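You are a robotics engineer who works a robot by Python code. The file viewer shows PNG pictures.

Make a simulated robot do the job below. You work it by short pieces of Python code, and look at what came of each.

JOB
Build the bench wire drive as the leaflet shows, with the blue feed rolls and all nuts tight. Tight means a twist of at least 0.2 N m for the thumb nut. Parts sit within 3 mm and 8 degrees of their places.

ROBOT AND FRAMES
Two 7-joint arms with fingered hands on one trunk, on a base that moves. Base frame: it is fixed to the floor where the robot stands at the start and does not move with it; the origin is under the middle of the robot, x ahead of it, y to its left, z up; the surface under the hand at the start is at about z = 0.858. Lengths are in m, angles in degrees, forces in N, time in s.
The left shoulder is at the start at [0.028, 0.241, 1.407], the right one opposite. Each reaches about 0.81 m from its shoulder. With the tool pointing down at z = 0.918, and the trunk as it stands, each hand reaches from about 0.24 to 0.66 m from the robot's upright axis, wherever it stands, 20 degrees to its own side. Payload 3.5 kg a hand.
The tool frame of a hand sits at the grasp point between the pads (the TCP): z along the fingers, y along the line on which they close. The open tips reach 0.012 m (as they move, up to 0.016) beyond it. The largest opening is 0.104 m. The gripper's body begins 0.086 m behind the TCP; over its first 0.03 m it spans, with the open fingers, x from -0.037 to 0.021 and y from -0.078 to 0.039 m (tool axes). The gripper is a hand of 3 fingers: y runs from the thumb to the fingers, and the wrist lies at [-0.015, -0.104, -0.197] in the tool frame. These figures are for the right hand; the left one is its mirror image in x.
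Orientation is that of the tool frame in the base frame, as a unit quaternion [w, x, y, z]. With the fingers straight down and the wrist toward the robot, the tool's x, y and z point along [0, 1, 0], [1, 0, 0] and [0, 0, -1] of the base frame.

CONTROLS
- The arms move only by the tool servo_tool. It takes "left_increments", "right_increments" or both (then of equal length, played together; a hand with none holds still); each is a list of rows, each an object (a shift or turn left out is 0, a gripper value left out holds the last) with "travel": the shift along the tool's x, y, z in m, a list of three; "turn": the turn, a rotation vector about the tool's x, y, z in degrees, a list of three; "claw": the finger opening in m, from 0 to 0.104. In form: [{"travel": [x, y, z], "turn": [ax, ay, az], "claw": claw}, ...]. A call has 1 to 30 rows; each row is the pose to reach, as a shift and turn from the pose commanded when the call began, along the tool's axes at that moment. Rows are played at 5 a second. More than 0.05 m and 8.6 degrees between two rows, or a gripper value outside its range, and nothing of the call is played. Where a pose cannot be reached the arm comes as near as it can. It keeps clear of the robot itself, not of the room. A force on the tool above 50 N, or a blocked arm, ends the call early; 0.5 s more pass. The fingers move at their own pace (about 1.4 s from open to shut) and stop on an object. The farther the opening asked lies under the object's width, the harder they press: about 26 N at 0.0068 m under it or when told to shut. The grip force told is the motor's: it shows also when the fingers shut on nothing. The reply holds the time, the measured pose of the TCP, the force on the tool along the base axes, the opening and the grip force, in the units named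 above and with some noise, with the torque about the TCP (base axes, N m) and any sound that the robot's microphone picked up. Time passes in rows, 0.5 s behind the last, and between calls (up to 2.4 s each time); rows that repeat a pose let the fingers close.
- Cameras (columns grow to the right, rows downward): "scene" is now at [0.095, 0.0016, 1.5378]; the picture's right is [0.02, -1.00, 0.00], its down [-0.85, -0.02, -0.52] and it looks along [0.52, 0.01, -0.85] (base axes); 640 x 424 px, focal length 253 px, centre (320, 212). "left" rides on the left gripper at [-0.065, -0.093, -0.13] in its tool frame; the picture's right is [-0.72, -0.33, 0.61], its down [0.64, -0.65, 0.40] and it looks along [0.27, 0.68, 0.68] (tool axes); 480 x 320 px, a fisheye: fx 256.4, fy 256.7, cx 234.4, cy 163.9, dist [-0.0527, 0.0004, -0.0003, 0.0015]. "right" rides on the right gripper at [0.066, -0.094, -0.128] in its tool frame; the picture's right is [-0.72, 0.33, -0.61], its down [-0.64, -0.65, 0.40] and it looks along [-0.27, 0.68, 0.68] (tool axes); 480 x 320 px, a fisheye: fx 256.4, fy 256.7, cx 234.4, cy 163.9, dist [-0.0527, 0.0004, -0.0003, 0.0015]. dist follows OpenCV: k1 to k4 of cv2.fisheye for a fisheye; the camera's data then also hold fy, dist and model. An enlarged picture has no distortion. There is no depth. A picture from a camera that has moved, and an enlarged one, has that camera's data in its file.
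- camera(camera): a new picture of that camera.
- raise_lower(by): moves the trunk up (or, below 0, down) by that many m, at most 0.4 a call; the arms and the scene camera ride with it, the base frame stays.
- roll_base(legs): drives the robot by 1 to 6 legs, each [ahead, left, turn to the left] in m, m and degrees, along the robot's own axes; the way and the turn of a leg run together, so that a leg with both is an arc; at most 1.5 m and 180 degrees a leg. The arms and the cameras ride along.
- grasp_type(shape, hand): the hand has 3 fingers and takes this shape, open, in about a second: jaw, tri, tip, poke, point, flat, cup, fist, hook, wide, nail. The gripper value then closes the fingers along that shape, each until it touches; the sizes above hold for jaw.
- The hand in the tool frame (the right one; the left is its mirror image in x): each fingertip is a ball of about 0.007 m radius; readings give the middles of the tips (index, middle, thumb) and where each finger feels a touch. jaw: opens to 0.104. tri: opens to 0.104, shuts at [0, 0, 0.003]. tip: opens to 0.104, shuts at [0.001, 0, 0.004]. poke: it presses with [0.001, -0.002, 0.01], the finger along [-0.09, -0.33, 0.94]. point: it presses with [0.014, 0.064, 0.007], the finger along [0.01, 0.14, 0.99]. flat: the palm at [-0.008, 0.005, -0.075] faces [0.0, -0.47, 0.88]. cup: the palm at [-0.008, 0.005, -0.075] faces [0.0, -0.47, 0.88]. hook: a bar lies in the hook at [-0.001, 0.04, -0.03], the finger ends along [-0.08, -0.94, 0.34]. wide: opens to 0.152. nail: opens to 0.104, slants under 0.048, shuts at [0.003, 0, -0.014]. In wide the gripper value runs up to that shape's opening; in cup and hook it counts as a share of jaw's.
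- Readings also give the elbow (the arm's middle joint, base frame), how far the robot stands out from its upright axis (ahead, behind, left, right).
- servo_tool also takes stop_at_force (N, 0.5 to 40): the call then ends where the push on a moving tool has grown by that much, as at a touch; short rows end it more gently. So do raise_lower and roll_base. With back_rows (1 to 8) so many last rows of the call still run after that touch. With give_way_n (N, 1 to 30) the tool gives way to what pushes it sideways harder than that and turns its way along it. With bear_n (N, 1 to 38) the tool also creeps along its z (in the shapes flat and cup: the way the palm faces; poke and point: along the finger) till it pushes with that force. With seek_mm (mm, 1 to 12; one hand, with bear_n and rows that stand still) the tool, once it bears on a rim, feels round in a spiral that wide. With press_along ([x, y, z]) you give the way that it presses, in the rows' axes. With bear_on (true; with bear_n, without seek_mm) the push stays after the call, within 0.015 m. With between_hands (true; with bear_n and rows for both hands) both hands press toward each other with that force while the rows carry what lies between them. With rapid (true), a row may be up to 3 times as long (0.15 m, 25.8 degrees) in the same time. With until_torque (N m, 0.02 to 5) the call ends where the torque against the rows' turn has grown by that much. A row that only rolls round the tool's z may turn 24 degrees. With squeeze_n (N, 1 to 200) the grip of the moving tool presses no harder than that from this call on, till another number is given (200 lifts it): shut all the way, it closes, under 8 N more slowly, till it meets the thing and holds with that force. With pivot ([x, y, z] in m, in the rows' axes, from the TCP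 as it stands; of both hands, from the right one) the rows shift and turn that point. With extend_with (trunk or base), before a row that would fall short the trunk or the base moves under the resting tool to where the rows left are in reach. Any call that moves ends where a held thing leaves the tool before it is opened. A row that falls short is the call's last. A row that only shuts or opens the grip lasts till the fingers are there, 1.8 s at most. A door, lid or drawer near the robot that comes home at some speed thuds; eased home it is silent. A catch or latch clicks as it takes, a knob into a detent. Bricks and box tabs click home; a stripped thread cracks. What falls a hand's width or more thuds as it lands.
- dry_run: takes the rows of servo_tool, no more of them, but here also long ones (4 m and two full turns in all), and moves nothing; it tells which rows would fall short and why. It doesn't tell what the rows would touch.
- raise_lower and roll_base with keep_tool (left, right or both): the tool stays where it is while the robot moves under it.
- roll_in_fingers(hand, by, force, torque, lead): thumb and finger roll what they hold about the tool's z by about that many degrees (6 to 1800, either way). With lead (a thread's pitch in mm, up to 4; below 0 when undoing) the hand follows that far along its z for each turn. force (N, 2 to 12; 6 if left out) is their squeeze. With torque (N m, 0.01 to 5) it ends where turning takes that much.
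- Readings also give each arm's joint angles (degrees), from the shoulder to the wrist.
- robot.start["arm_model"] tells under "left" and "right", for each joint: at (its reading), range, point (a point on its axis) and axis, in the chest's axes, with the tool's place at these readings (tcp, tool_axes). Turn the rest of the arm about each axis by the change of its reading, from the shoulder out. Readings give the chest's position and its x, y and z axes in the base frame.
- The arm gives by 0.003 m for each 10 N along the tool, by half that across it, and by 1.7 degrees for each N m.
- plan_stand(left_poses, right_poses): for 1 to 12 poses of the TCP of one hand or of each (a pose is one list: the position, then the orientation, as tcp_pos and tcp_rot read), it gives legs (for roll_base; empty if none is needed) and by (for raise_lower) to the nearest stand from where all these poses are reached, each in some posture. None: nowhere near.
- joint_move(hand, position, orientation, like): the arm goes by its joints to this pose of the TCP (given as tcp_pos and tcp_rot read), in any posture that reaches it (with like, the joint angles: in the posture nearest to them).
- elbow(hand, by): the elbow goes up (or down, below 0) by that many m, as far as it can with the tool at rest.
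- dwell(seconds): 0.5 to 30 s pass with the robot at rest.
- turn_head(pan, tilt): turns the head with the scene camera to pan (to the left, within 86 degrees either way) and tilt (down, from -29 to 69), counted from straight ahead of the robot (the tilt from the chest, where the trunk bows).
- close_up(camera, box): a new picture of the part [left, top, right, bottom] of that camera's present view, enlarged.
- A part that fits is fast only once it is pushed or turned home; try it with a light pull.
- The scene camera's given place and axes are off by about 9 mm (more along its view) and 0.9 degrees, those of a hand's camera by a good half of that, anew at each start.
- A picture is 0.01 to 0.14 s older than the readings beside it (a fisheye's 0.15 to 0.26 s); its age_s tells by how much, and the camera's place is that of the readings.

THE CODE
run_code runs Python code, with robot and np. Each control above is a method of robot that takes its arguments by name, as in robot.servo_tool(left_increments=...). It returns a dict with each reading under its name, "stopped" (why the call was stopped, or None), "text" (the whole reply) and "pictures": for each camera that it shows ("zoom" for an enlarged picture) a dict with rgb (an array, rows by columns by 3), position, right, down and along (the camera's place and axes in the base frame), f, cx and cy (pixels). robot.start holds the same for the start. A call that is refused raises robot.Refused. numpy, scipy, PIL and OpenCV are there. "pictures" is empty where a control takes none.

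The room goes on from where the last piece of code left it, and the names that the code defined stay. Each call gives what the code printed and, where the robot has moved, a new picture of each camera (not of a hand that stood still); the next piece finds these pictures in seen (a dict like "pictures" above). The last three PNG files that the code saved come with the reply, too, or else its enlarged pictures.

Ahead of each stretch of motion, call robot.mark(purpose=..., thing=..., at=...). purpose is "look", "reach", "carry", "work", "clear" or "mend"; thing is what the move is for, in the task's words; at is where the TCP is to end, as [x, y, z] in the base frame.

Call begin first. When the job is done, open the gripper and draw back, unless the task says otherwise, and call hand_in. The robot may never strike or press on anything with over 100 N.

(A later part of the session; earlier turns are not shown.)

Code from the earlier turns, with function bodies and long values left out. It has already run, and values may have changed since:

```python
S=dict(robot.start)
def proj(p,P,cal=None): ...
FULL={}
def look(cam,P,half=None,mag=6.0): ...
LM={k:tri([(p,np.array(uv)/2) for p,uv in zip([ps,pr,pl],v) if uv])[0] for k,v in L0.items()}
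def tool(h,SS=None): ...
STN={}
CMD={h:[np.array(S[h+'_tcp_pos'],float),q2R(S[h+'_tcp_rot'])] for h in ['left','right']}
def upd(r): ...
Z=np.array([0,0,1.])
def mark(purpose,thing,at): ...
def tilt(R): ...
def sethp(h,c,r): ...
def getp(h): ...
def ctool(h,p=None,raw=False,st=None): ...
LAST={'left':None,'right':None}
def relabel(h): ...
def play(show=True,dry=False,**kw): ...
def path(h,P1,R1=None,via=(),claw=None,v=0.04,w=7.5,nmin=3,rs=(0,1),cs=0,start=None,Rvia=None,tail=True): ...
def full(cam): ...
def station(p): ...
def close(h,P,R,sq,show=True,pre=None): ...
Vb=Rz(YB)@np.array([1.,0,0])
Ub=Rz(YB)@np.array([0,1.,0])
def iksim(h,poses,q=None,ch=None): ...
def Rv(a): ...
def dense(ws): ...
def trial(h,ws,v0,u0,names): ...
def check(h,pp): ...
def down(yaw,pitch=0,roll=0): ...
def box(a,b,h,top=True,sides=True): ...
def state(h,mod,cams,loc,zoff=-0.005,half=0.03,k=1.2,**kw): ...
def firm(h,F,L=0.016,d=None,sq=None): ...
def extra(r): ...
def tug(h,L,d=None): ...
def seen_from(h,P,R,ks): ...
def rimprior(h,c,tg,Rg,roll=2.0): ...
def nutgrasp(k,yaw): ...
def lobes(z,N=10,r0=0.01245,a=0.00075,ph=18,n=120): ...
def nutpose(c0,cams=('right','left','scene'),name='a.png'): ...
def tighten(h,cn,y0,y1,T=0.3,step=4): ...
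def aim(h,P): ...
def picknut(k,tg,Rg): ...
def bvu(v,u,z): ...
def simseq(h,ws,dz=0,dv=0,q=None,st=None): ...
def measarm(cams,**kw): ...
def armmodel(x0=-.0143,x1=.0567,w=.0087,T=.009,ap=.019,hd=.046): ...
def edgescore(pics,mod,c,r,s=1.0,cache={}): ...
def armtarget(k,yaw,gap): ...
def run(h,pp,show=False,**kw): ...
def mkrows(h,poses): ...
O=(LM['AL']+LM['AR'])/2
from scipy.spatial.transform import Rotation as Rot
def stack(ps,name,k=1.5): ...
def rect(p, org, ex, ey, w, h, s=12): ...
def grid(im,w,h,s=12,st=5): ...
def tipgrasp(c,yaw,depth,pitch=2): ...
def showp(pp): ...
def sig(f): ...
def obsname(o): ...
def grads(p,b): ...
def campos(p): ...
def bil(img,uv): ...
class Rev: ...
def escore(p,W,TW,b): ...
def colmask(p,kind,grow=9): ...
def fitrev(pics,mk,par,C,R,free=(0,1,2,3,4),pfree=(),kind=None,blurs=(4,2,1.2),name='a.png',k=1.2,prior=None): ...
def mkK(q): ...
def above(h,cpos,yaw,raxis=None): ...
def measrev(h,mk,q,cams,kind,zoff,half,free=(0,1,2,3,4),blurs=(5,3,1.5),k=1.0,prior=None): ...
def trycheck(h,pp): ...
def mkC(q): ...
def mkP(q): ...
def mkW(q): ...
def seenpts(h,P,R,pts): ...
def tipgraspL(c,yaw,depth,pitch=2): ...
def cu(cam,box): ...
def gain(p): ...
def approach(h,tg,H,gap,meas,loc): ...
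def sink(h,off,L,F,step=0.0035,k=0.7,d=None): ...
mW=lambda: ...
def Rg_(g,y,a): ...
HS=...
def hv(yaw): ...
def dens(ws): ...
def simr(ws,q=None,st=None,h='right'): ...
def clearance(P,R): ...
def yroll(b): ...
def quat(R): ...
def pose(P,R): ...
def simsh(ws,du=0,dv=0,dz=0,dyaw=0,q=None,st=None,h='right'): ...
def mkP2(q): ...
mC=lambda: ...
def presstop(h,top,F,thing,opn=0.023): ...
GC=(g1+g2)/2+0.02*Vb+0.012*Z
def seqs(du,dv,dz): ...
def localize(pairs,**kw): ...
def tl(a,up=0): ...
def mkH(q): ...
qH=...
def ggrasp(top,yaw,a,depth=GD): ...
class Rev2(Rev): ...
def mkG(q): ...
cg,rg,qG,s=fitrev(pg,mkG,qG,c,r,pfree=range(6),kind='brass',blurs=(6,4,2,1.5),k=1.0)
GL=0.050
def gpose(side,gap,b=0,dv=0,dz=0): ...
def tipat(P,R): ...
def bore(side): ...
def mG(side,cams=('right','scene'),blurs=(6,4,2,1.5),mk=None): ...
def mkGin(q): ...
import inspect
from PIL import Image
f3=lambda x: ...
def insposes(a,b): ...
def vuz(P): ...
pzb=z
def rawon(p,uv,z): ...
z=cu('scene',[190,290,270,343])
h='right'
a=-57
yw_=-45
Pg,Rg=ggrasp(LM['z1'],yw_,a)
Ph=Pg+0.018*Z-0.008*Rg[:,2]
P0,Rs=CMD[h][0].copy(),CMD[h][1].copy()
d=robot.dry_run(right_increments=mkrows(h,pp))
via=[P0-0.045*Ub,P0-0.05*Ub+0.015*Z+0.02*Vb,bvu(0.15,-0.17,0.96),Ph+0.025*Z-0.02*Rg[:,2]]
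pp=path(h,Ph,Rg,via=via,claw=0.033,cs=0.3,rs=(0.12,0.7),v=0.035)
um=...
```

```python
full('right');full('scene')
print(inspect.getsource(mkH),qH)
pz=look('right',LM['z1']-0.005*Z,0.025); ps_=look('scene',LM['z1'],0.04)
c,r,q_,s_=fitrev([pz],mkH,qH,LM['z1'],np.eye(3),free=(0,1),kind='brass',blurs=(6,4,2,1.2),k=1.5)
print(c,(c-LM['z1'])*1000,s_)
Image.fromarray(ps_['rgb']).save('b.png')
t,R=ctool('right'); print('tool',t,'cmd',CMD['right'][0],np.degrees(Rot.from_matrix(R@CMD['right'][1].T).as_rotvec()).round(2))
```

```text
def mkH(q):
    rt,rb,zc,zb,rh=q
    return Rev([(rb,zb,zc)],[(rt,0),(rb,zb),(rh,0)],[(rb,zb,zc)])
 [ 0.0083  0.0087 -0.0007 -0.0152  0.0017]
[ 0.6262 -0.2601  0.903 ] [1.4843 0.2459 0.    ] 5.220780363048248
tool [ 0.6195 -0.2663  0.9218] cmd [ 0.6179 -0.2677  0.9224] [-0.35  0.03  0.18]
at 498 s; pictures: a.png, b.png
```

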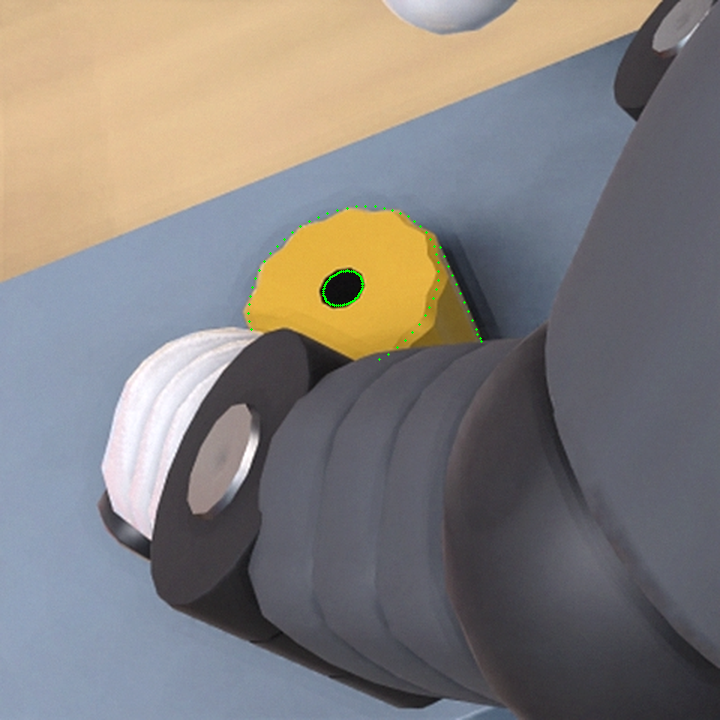

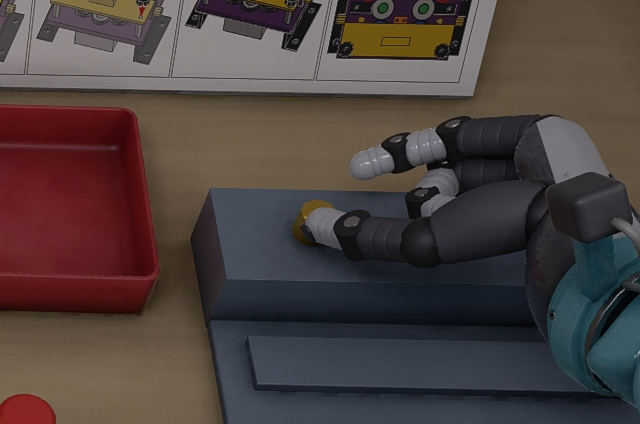

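```python
c2_,r,q_,s_=fitrev([pz],mkH,qH,c,np.eye(3),free=(0,1,2),kind='brass',blurs=(2,1.2),k=1.5,name=None); print(c2_,s_)
relabel('right')
cz1=c if abs(c2_[2]-c[2])>0.004 else (c+c2_)/2
Pg,Rg=ggrasp(cz1,yw_,a,depth=0.0048)
print(Pg,CMD['right'][0])
mark('reach','left brass guide',Pg)
pp=path(h,Pg,Rg,via=[Pg+0.012*Z],v=0.008,nmin=4)
run(h,pp,stop_at_force=5)
full('right'); pz=look('right',cz1-0.005*Z,0.025)
c,r,q_,s_=fitrev([pz],mkH,qH,cz1,np.eye(3),free=(0,1),kind='brass',blurs=(6,4,2,1.2),k=1.5)
t,R=ctool('right'); print('head in tool',(R.T@(c-0.0048*Z-t)*1000).round(2),s_)
```

```text
[ 0.623  -0.26    0.9068] 5.387000467077922
[ 0.6225 -0.2626  0.9014] [ 0.6195 -0.2663  0.9218]
  check right: elbow u -0.209 z 1.066 ik err 0.1 end q [ 22.  19.  -5.  61.  62. -23.  21.] margin [ 87.  42. 142.  59. 102.  89. 145.]
right 5 rows t 499.7 [0.6204, -0.2637, 0.9029] F [0.0, -0.2, 0.4] open 0.0324 0.1 []
head in tool [-0.35 -1.75  2.44] 6.093695046936685
at 500 s; pictures: scene, right, a.png
```

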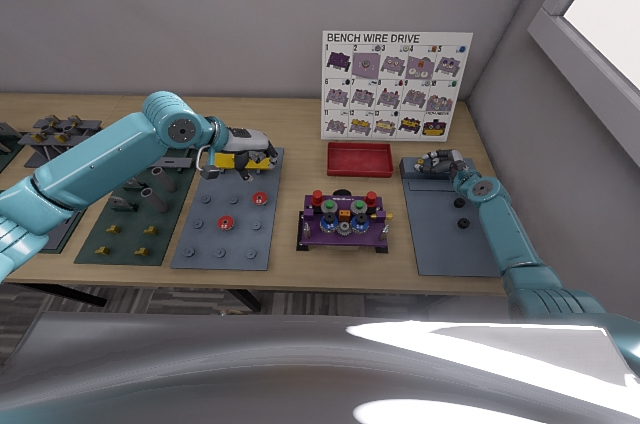

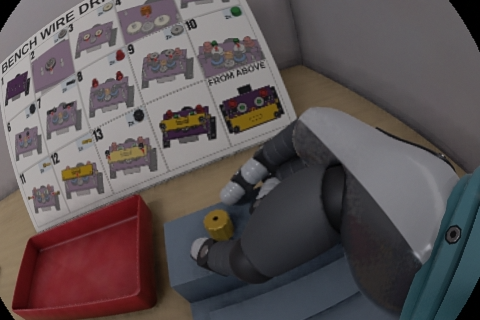

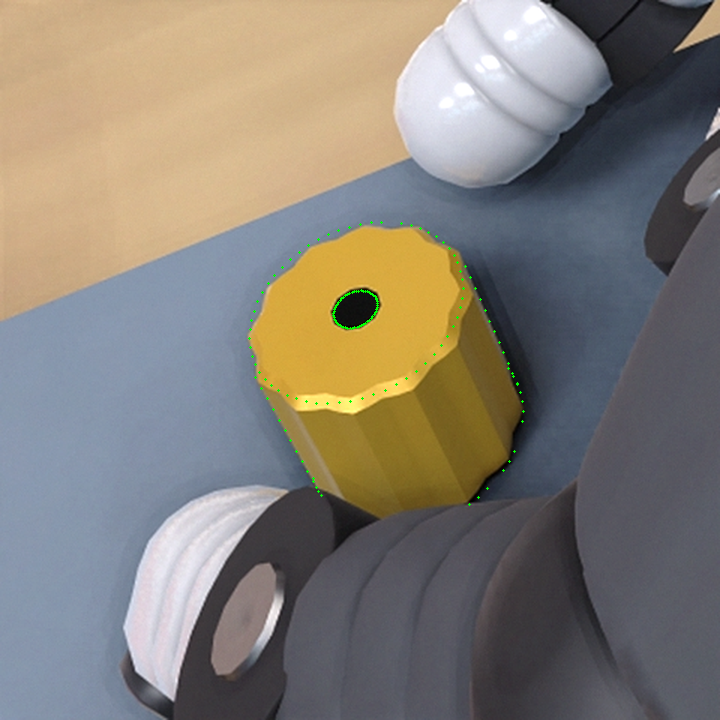

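```python
localize({'scene':['SL','SR','n5','n6','n2','n4']})
ps_=look('scene',cz1,0.035)
for pics in ([pz],[pz,ps_]):
  for z0_ in (0.903,0.905):
    c,r,q_,s_=fitrev(pics,mkH,qH,np.r_[cz1[:2],z0_],np.eye(3),free=(0,1,2),kind='brass',blurs=(4,2,1.2),k=1.5)
    d=c-t; m_=np.cross(Rg[:,1],-Z)
    print(len(pics),c,'head top from tcp: along y %.2f across %.2f up %.2f'%(d@R[:,1]*1e3,d@m_*1e3,d[2]*1e3),round(s_,2))
d=cz1-Pg; print('wanted',d@Rg[:,1]*1e3,d@m_*1e3,d[2]*1e3,S['right_fingertips'])
```

```text
rms mm 0.092 n 1181 cost 1640 dof 2696 bad: [('left', 143, 'SL', np.float64(0.52)), ('right', 686, 'r2', np.float64(0.47)), ('right', 1806, 'n5', np.float64(0.55)), ('right', 1839, 'n6', np.float64(0.58))]
1 [ 0.6262 -0.26    0.9018] head top from tcp: along y 0.31 across 3.96 up 0.14 6.07
1 [ 0.623  -0.26    0.9051] head top from tcp: along y -1.92 across 1.70 up 3.43 6.04
2 [ 0.6249 -0.2601  0.9032] head top from tcp: along y -0.52 across 2.97 up 1.55 13.89
2 [ 0.625  -0.2601  0.9032] head top from tcp: along y -0.50 across 3.00 up 1.52 13.89
wanted -0.30000000000000254 3.3165943123194643 3.4808327750092127 [[0.0007, 0.0229, 0.0038], [-0.0081, -0.0028, -0.047], [-0.0004, -0.0233, 0.0035]]
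at 500 s; pictures: b.png, a.png
```

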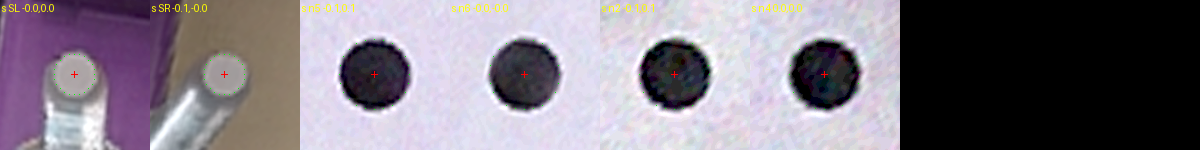

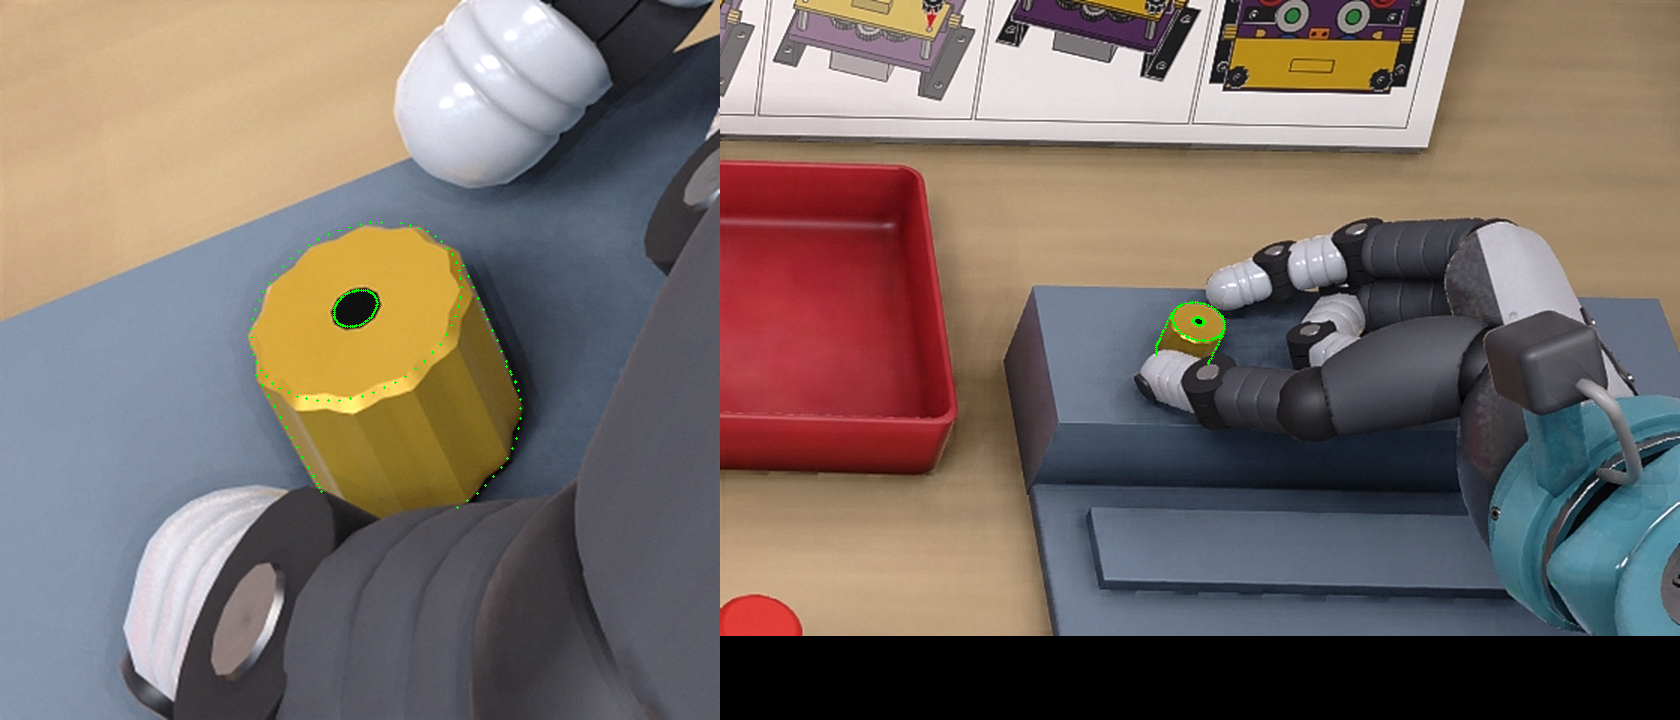

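```python
cz1=c.copy(); relabel('right')
Pg,Rg=ggrasp(cz1,yw_,a,depth=0.0048)
print((Pg-CMD['right'][0])*1000)
close(h,Pg,CMD['right'][1].copy(),14)
full('right'); pz=look('right',cz1-0.005*Z,0.025); ps_=look('scene',cz1,0.035)
stack([pz,ps_],'a.png',1.3)
```

```text
[-0.3685 -0.0784 -1.9645]
grip 0.0145 6.5 F [-0.5, 0.2, 0.1] tips [[0.001, 0.0135, 0.0039], [-0.0081, -0.0029, -0.0538], [-0.0001, -0.0136, 0.0029]] touch [[0.0023, 0.0101, 0.0058], None, [0.0011, -0.0073, 0.0032]] None
at 502 s; pictures: scene, right, a.png
```

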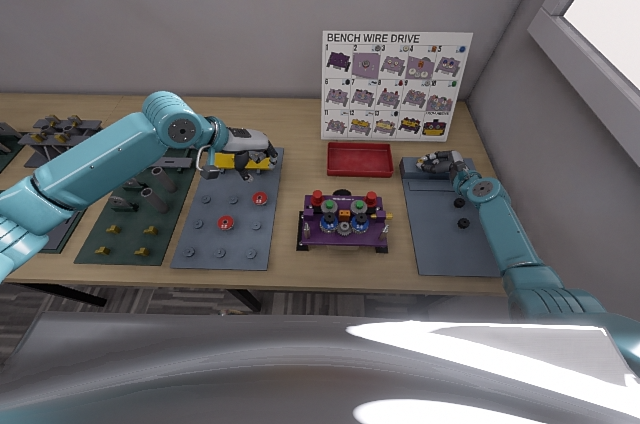

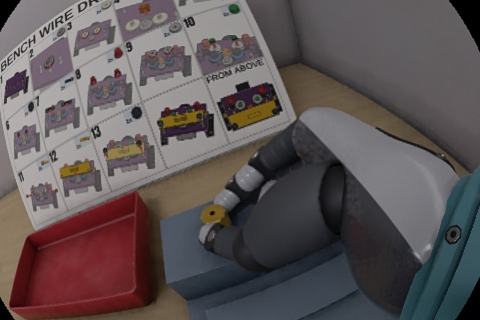

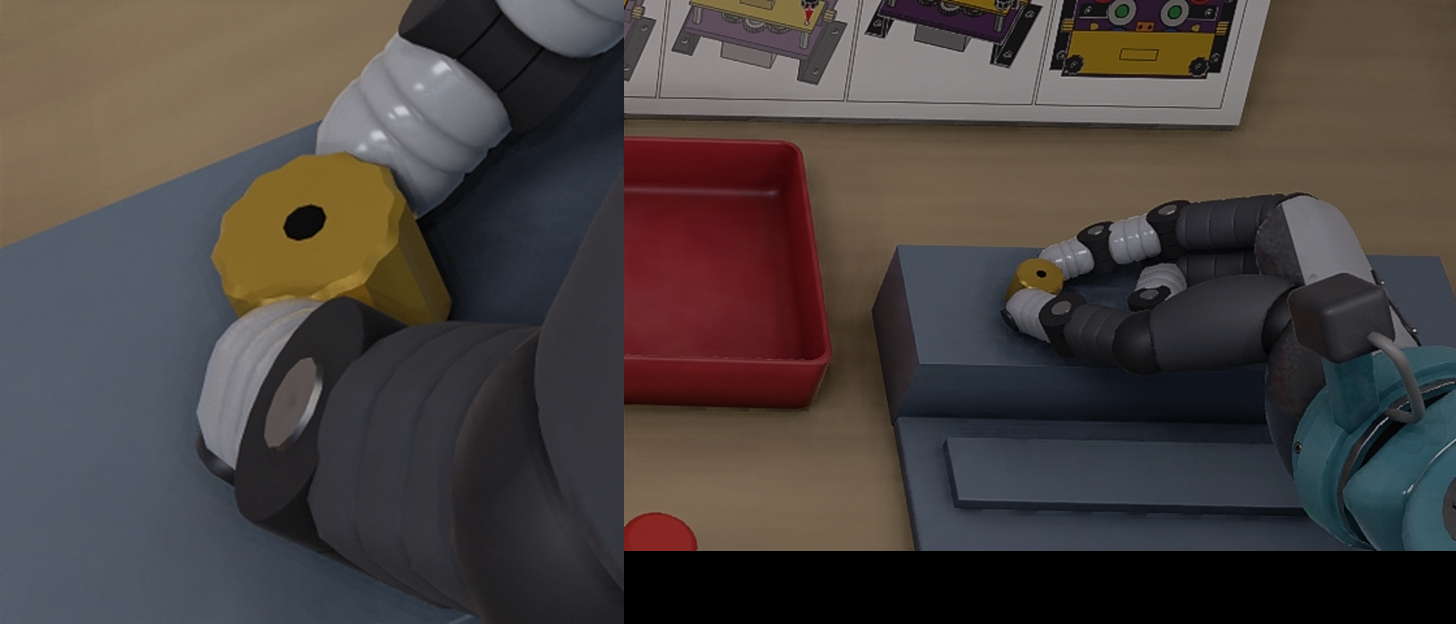

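```python
t,R=ctool('right')
c,r,q_,s_=fitrev([pz,ps_],mkH,qH,cz1,np.eye(3),free=(0,1,2),kind='brass',blurs=(4,2,1.2),k=1.3)
d=c-t; print(c,'head top from tcp: along y %.2f across %.2f up %.2f'%(d@R[:,1]*1e3,d@m_*1e3,d[2]*1e3),round(s_,2),(t-CMD['right'][0])*1000)
sethp('right',c,np.eye(3))
P0,Rs=CMD[h][0].copy(),CMD[h][1].copy()
mark('carry','left brass guide',P0+0.046*Z)
rows=[(P0,Rs,0.0)]+[(P0+dz_*Z,Rs,None) for dz_ in (0.003,0.009,0.018,0.028,0.038,0.046)]
r=play(right=rows,squeeze_n=14,show=False); print(r['stopped'],S['right_force'],S['right_opening'],S['right_finger_force'],S['right_fingertips'],extra(r))
full('right');full('scene')
c,r=getp('right'); ps=[look(cm,c-0.025*r[:,2],0.034) for cm in ('right','scene')]
c,r,_,s=fitrev(ps,mkG,qG,c,r,kind='brass',blurs=(6,4,2,1.5),k=1.2,name='b.png'); sethp('right',c,r); print(c,tilt(r),s)
```

```text
[ 0.6265 -0.2616  0.9054] head top from tcp: along y 0.97 across 4.54 up 5.20 8.42 [-0.2792 -1.4983  0.4529]
in hand [6.84 0.97 0.98] tilt (np.float64(-0.28), np.float64(57.06))
None [0.2, -0.3, -0.2] 0.0145 6.7 [[0.0003, 0.0154, 0.0039], [-0.0078, -0.0023, -0.0591], [-0.0001, -0.0136, 0.0029]] []
in hand [ 6.99 -0.15  0.19] tilt (np.float64(-0.41), np.float64(57.43))
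[ 0.6247 -0.2589  0.9496] (np.float64(0.17), np.float64(0.26)) 16.42835251804616
at 504 s; pictures: scene, right, a.png, b.png
```

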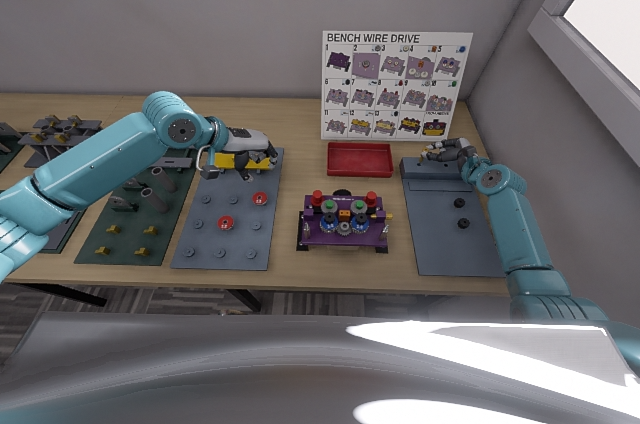

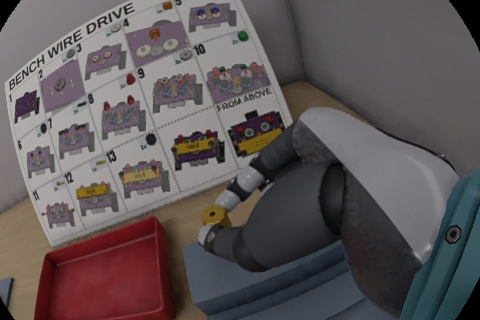

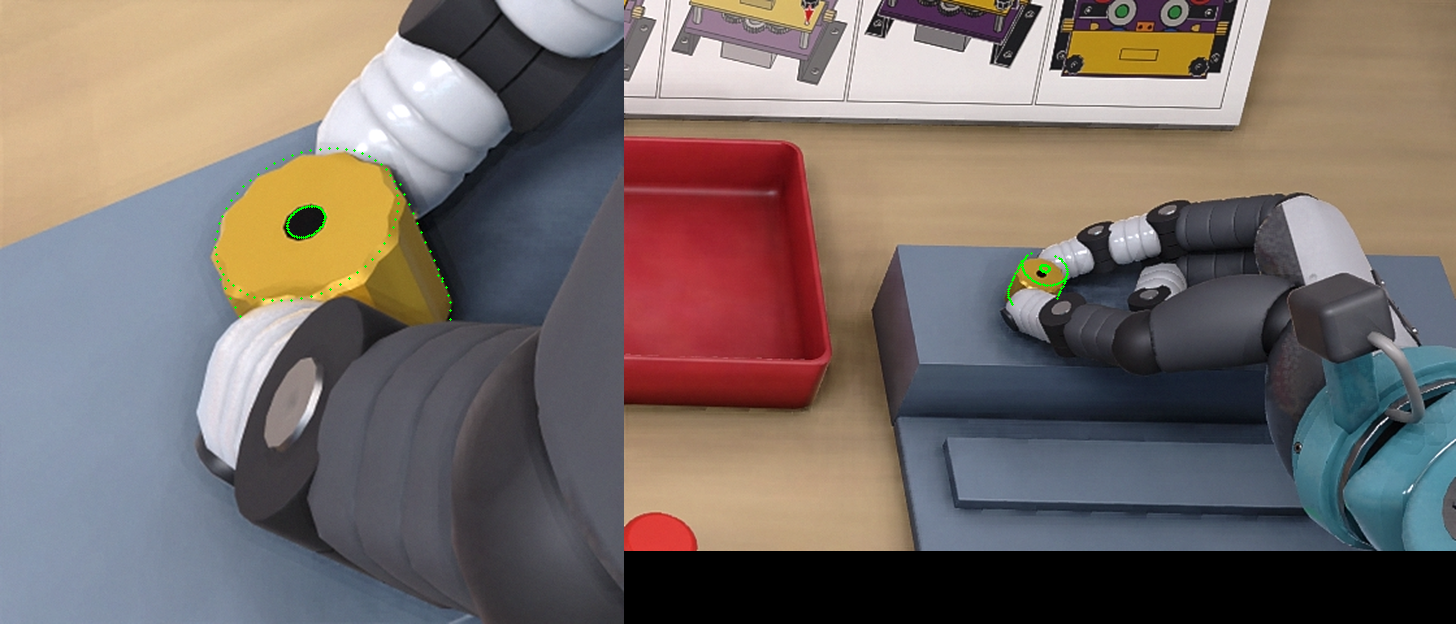

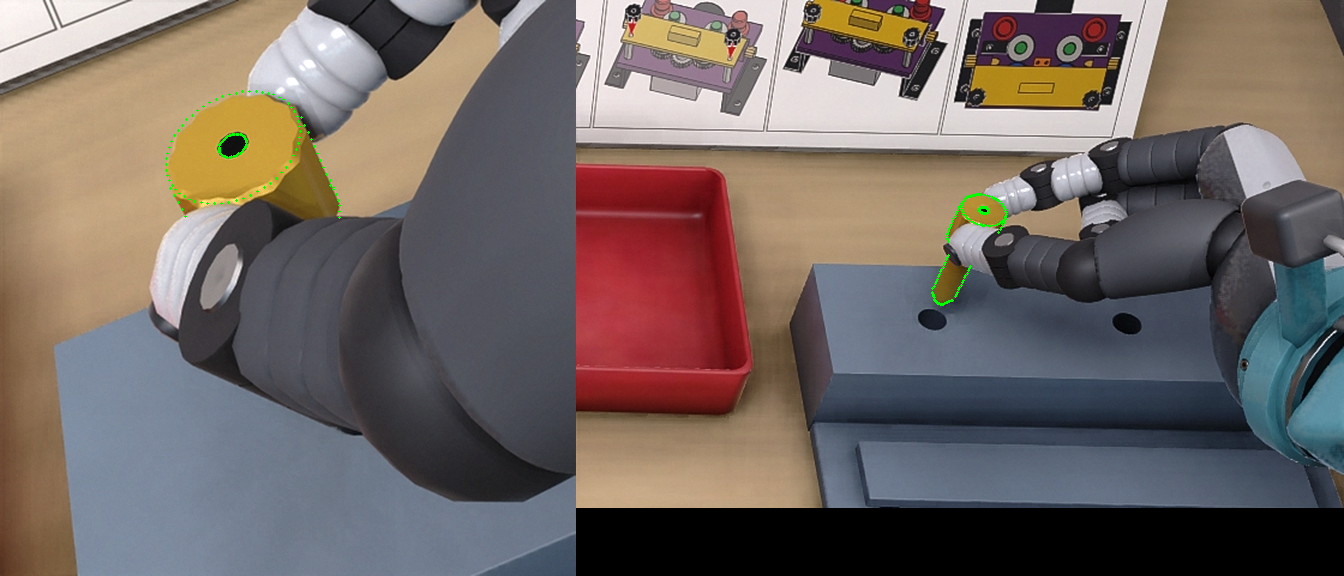

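```python
mark('carry','left brass guide',bore(1)+0.05*Ub)
r=upd(robot.raise_lower(by=0.08)); print(r['stopped'],extra(r),S['right_tcp_pos'],S['left_tcp_pos'],S['right_opening'],S['right_finger_force'])
if not r['stopped']:
    r=upd(robot.roll_base(legs=[[-0.01,0.13,0]])); print(r['stopped'],extra(r),S['right_tcp_pos'],S['left_tcp_pos'],S['robot x, y, heading'],S['right_opening'],S['right_finger_force'])
for hh in ('left','right'):
    CMD[hh]=list(tool(hh)); LAST[hh]=None
for cm in ('scene','left','right'): full(cm)
```

```text
None [] [0.621, -0.2628, 1.0252] [0.5668, 0.186, 1.075] 0.0145 6.2
None [] [0.6318, -0.1343, 1.0264] [0.5779, 0.315, 1.0768] [0.0768, 0.2499, -9.4] 0.0145 6.2
at 507 s; pictures: scene, right, left
```

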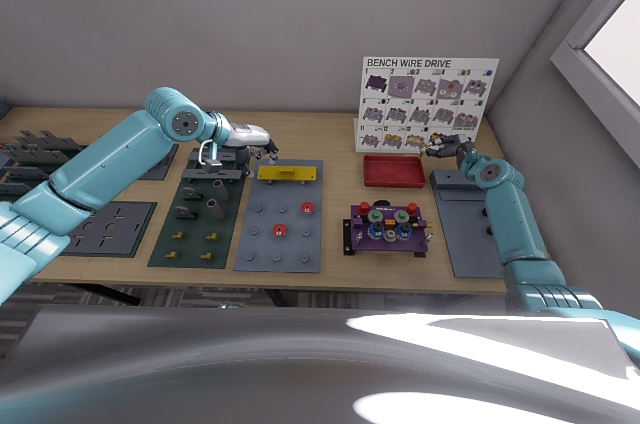

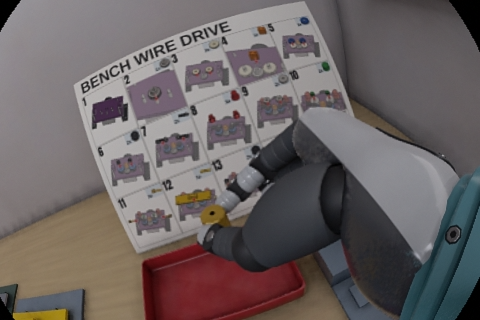

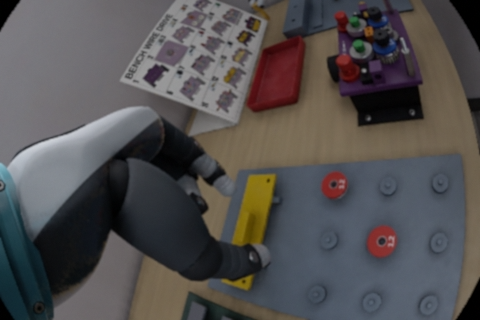

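```python
localize({'scene':['SL','SR','n5','n6','r1','r2','gh1','gh2'],'left':['SL','n5','n6','r1','r2','gh1','gh2']}) if 'gh2' in LM else print(list(LM))
print(STN[station(FULL['scene'])],STN[station(FULL['left'])])
pGs=look('scene',GC-0.01*Z,0.08); pGl=look('left',GC-0.01*Z,0.11)
stack([pGs,pGl],'a.png',1.6)
```

```text
['RL', 'RR', 'PL', 'PR', 'AL', 'AR', 'M', 'GL', 'GR', 'SL', 'SR', 'tip_left_0_0', 'tip_left_1_0', 'tip_right_0_0', 'tip_right_1_0', 'pin', 'g1', 'g2', 'b1', 'b2', 'r1', 'r2', 'w1', 'gh1', 'n1', 'n2', 'n3', 'n4', 'c1', 'c2', 'k1', 'k2', 'ap1', 'ap2', 'ah1', 'ah2', 'z1', 'z2', 'o1', 'o2', 'w2', 'tip_left_0_1', 'tip_left_1_1', 'pin9', 'PRs', 'PLs', 'n5', 'n6', 'o3', 'o4']
Traceback (most recent call last):
  File "code228", line 2, in <module>
    print(STN[station(FULL['scene'])],STN[station(FULL['left'])])
          ~~~^^^^^^^^^^^^^^^^^^^^^^^^
KeyError: ('scene', np.float64(0.1681), np.float64(0.2336), np.float64(1.5394), np.float64(0.5137), np.float64(-0.0728), np.float64(-0.8549), 507.0)
at 507 s; pictures: none, as the robot has not moved
```

```python
localize({'scene':['SL','SR','n5','n6','r1','r2','gh1'],'left':['SL','n5','n6','r1','r2','gh1']})
print(STN[station(FULL['scene'])],STN[station(FULL['left'])])
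pGs=look('scene',GC-0.01*Z,0.08); pGl=look('left',GC-0.01*Z,0.11)
stack([pGs,pGl],'a.png',1.6)
```

```text
rms mm 0.092 n 1194 cost 1647 dof 2725 bad: [('left', 143, 'SL', np.float64(0.52)), ('right', 686, 'r2', np.float64(0.47)), ('right', 1806, 'n5', np.float64(0.55)), ('right', 1839, 'n6', np.float64(0.58))]
left est-cmd [ 0.31  0.41 -0.32] [-0.09  0.06 -0.05] stn rot [-0.03  0.03 -0.07]
[ 0.0001  0.0003 -0.      0.0002 -0.     -0.0001] [-0.0005  0.0006 -0.0012 -0.0005  0.0002 -0.0005]
at 507 s; pictures: b.png, a.png
```

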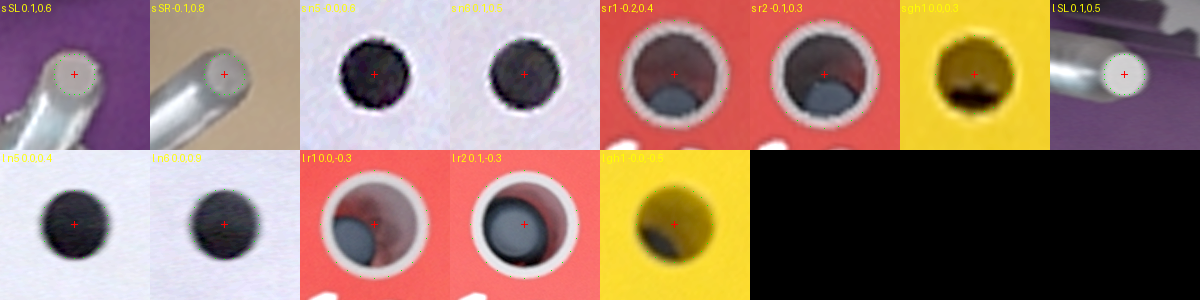

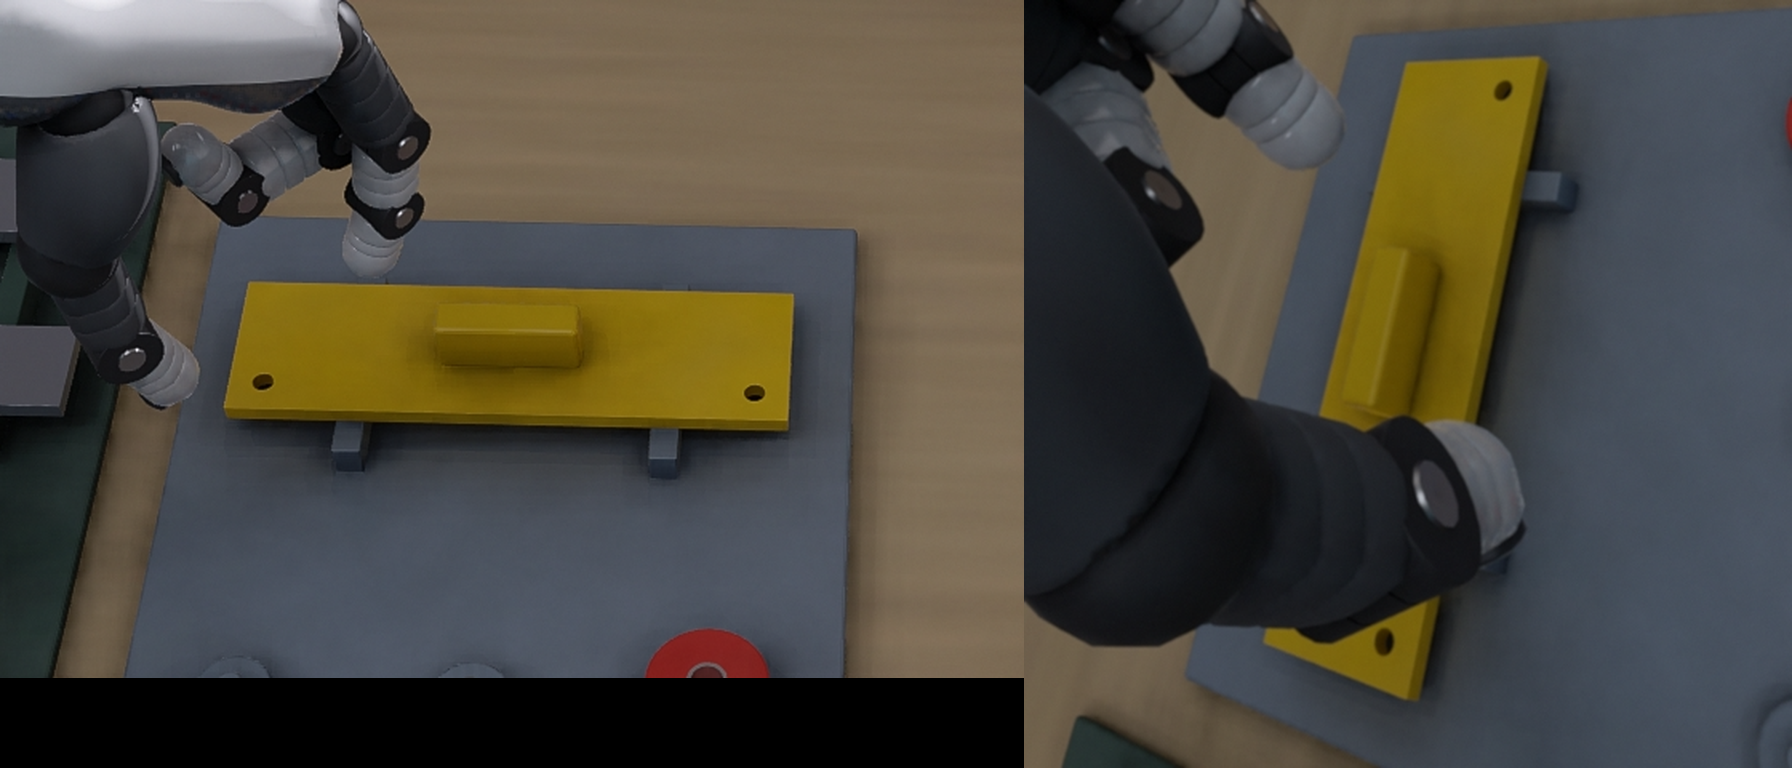

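```python
h='right'
c,r=getp('right'); ps=[look(cm,c-0.025*r[:,2],0.034) for cm in ('right','scene')]
c,r,_,s=fitrev(ps,mkG,qG,c,r,kind='brass',blurs=(6,4,2,1.5),k=1.2,name='a.png'); sethp('right',c,r); print(c,tilt(r),s)
relabel('right')
P1,R1=gpose(+1,0.010,b=0)
print(vuz(P1),R1.round(2))
P0,Rs=CMD[h][0].copy(),CMD[h][1].copy()
via=[bvu(0.12,0.0,1.04),bvu(0.04,0.15,1.03),P1+0.012*Ub+0.05*Z]
pp=path(h,P1,R1,via=via,rs=(0.0,0.8),v=0.035)
for P,R,c_ in pp:
    print(vuz(P),'tip',vuz(tipat(P,R)),np.round(clearance(P,R)[0][0],3),clearance(P,R)[0][1],round(clearance(P,R)[1],3))
check(h,pp)
d=robot.dry_run(right_increments=mkrows(h,pp[:30])); print(d['text'][:600])
P2,R2=gpose(+1,-0.034,b=0); print('final',vuz(P2),clearance(P2,R2))
d=robot.dry_run(right_increments=mkrows(h,pp[1::2]+[(P1,R1,None),(P2,R2,None)])); print(d['text'][:600])
```

```text
in hand [6.88 0.91 1.58] tilt (np.float64(4.1), np.float64(57.54))
[ 0.6364 -0.1317  1.0297] (np.float64(1.97), np.float64(-1.34)) 16.773612392646275
[0.02  0.152 0.941] [[ 0.11  0.99 -0.07]
 [ 0.84 -0.13 -0.53]
 [-0.54  0.   -0.84]]
[ 0.214 -0.101  1.025] tip [ 0.216 -0.098  0.98 ] 0.111 kR 1.015
[ 0.206 -0.092  1.026] tip [ 0.207 -0.093  0.981] 0.108 kR 1.015
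[ 0.193 -0.077  1.028] tip [ 0.192 -0.082  0.983] 0.102 kR 1.016
[ 0.175 -0.055  1.03 ] tip [ 0.172 -0.066  0.986] 0.098 kR 1.017
[ 0.156 -0.03   1.031] tip [ 0.153 -0.046  0.988] 0.094 kR 1.018
[ 0.138 -0.005  1.031] tip [ 0.133 -0.026  0.991] 0.093 kL 1.017
[0.12 0.02 1.03] tip [ 0.115 -0.006  0.993] 0.073 kL 1.016
[0.102 0.045 1.028] tip [0.097 0.015 0.994] 0.06 kL 1.014
[0.085 0.071 1.024] tip [0.08  0.037 0.994] 0.055 kL 1.01
[0.068 0.096 1.018] tip [0.064 0.059 0.993] 0.054 kL 1.005
[0.051 0.12  1.009] tip [0.048 0.08  0.989] 0.057 kL 0.996
[0.035 0.141 0.995] tip [0.033 0.099 0.98 ] 0.06 SL 0.983
[0.026 0.152 0.978] tip [0.025 0.108 0.968] 0.061 SL 0.966
[0.021 0.155 0.963] tip [0.022 0.11  0.956] 0.061 SL 0.951
[0.02  0.154 0.952] tip [0.021 0.109 0.947] 0.059 SL 0.94
[0.02  0.153 0.946] tip [0.02  0.108 0.941] 0.058 SL 0.934
[0.02  0.152 0.943] tip [0.02  0.107 0.938] 0.058 SL 0.931
[0.02  0.152 0.941] tip [0.02  0.107 0.936] 0.057 SL 0.93
[0.02  0.152 0.941] tip [0.02  0.107 0.936] 0.057 SL 0.929
  check right: elbow u -0.073 z 1.119 ik err 0.2 end q [ 19. -11. -52.  72. -40. -88.  40.] margin [ 79.  12.  95.  39. 117.  24. 128.]
every row is in reach
right fingertips at the last pose, as now bent (base frame): [[0.493, 0.147, 0.94], [0.48, 0.176, 0.998], [0.465, 0.152, 0.94]]
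final [0.02  0.108 0.941] ((np.float64(0.022182778287364306), 'SL'), np.float64(0.92941940639862))
every row is in reach
right fingertips at the last pose, as now bent (base frame): [[0.486, 0.103, 0.94], [0.472, 0.132, 0.997], [0.458, 0.108, 0.94]]
at 507 s; pictures: scene, a.png
```

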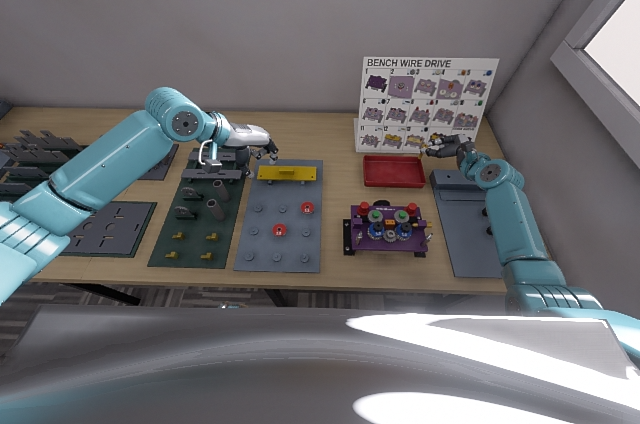

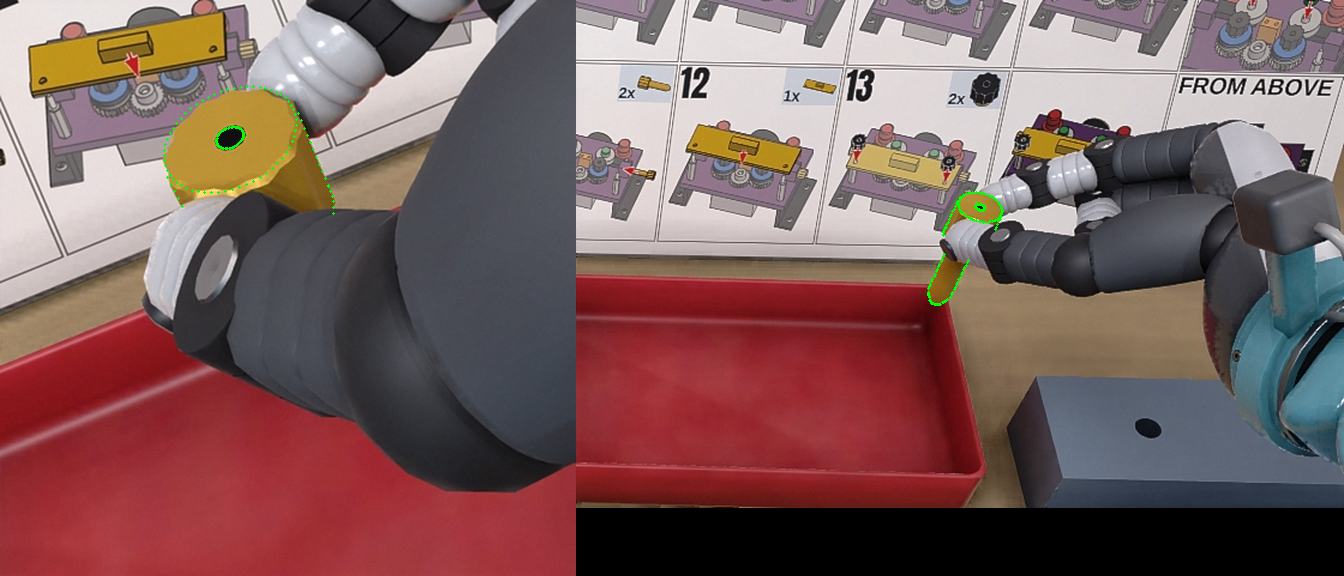

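```python
P1,R1=gpose(+1,0.012,b=0)
via=[bvu(0.12,0.0,1.04),bvu(0.04,0.155,1.035),P1+0.014*Ub+0.05*Z]
pp=path(h,P1,R1,via=via,rs=(0.0,0.8),v=0.035)
mark('carry','left brass guide',gpose(+1,-0.034)[0])
run(h,pp)
for cm in ('scene','left','right'): full(cm)
print(S['right_joint angles'],S['right_fingertips'])
stack([look(cm,bore(1)+0.025*Ub,0.05) for cm in ('right','scene','left')],'a.png',1.1)
```

```text
check right: elbow u -0.073 z 1.119 ik err 0.2 end q [ 19. -11. -52.  71. -40. -88.  40.] margin [ 79.  11.  95.  39. 117.  24. 128.]
right 19 rows t 511.1 [0.4768, 0.1525, 0.9437] F [0.1, 0.1, 0.0] open 0.0136 6.4 []
[37.1, -2.9, -78.7, 72.3, -11.0, -97.5, 58.4] [[0.0005, 0.0143, 0.0038], [-0.0078, -0.0023, -0.0591], [0.0009, -0.0137, 0.0029]]
at 511 s; pictures: scene, right, a.png
```

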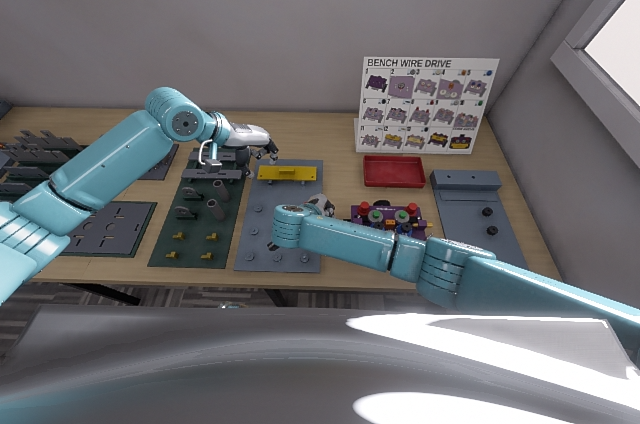

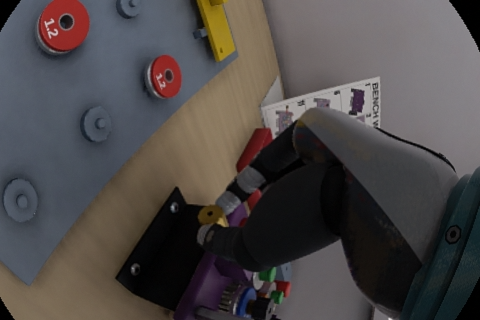

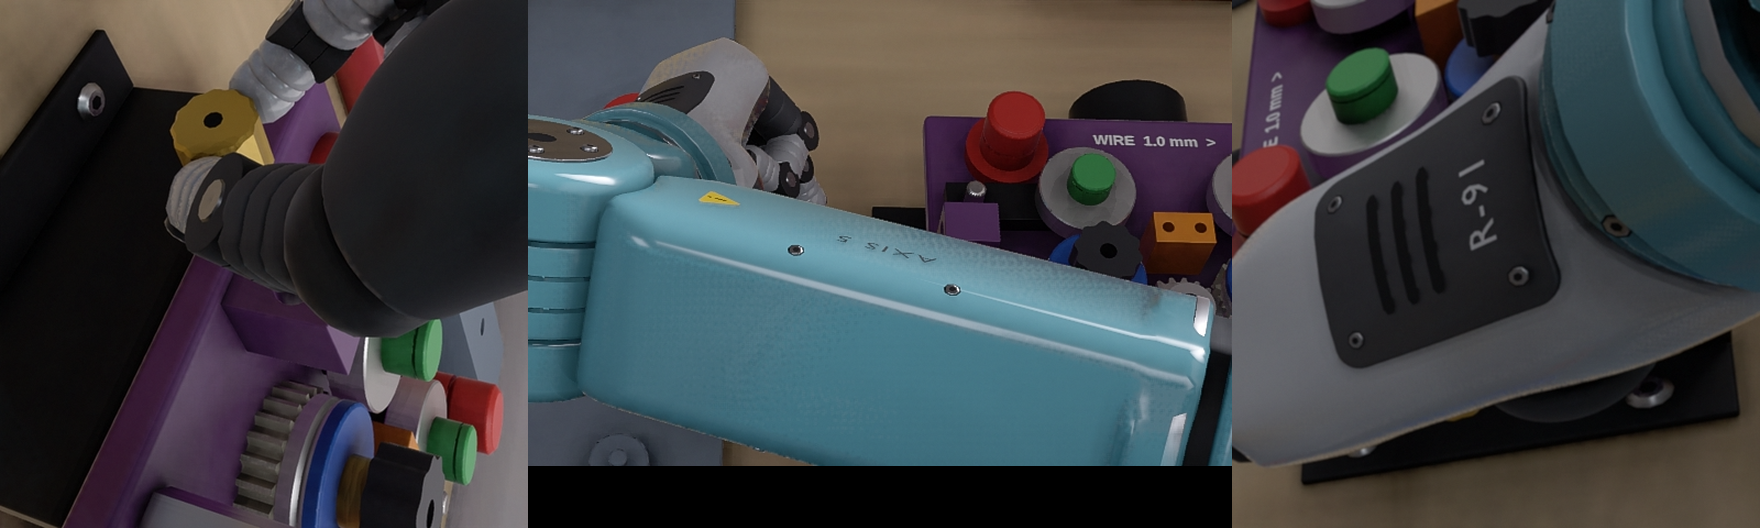

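```python
print([ (k,proj(FULL['right'],LM[k]).round()) for k in ('SL','SR','n5','n6','r1','r2','gh1','o3','o4')])
localize({'right':['r1','r2','gh1'],'scene':['r1','gh1','n2','n4','o3','o4']})
relabel('right')
c,r=getp('right'); pz=look('right',c-0.01*r[:,2],0.02)
c,r,_,s=fitrev([pz],mkG,qG,c,r,free=(0,1,3,4),kind='brass',blurs=(4,2,1.2),k=1.6,name='a.png')
f=lambda x:np.round(np.r_[x@Vb,x@Ub,x[2]]*1000,2)
print('head',f(c-bore(1)),'tip',f(c-GL*r[:,2]-bore(1)),s)
c0_,r0_=getp('right'); print('prior head',f(c0_-bore(1)),'tip',f(c0_-GL*r0_[:,2]-bore(1)))
for b in (0,10,15,20):
    P1,R1=gpose(+1,0.006,b=b); P2,R2=gpose(+1,-0.034,b=b)
    o_=iksim('right',dens([tuple(CMD['right']),(P1,R1),(P2,R2)]))
    i_=len(dens([tuple(CMD['right']),(P1,R1)]))-1
    print(b,clearance(P2,R2),o_[i_][0].round(),o_[-1][0].round(),'wrist px',proj(FULL['scene'],o_[i_][2]).round(),'elbow px',proj(FULL['scene'],o_[i_][1]).round())
print(proj(FULL['scene'],bore(1)))
```

```text
[('SL', array([278., 334.])), ('SR', array([293., 360.])), ('n5', array([271., 312.])), ('n6', array([279., 330.])), ('r1', array([169.,  76.])), ('r2', array([66., 22.])), ('gh1', array([222.,  51.])), ('o3', array([266., 302.])), ('o4', array([268., 306.]))]
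rms mm 0.132 n 1203 cost 1696 dof 2746 bad: [('left', 143, 'SL', np.float64(0.52)), ('right', 686, 'r2', np.float64(0.47)), ('right', 1806, 'n5', np.float64(0.55)), ('right', 1839, 'n6', np.float64(0.58)), ('scene', 2140, 'r1', np.float64(3.27))]
drop scene r1 3.27
rms mm 0.092 n 1202 cost 1659 dof 2744 bad: [('left', 143, 'SL', np.float64(0.52)), ('right', 686, 'r2', np.float64(0.47)), ('right', 1806, 'n5', np.float64(0.55)), ('right', 1839, 'n6', np.float64(0.58))]
right est-cmd [-1.93 -1.01  1.44] [ 0.31 -0.04  0.17] stn rot [-0.04  0.02 -0.03]
head [-3.43 62.21  1.46] tip [ 3.67 13.47 -7.09] 6.441563499762388
prior head [-1.75 60.72  1.46] tip [-1.6  10.72  1.19]
0 ((np.float64(0.0221827782873643), 'SL'), np.float64(0.92941940639862)) [ 37.  -2. -79.  73. -11. -97.  58.] [ 36.   6. -78.  81. -11. -98.  58.] wrist px [292. 226.] elbow px [455. 272.]
10 ((np.float64(0.020651595534432916), 'SL'), np.float64(0.9273356140626235)) [ 35.  -1. -84.  74. -20. -98.  66.] [ 35.   6. -83.  82. -20. -98.  66.] wrist px [292. 245.] elbow px [456. 280.]
15 ((np.float64(0.019981498306867615), 'SL'), np.float64(0.9258712170970776)) [ 34.  -1. -86.  73. -24. -98.  70.] [ 34.   6. -86.  81. -24. -99.  70.] wrist px [292. 254.] elbow px [456. 284.]
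20 ((np.float64(0.019466507476954345), 'SL'), np.float64(0.9244212639524615)) [ 33.  -2. -88.  72. -29. -99.  74.] [ 33.   6. -88.  80. -29. -99.  74.] wrist px [292. 263.] elbow px [455. 288.]
[353.5357 223.0913]
at 511 s; pictures: b.png, a.png
```

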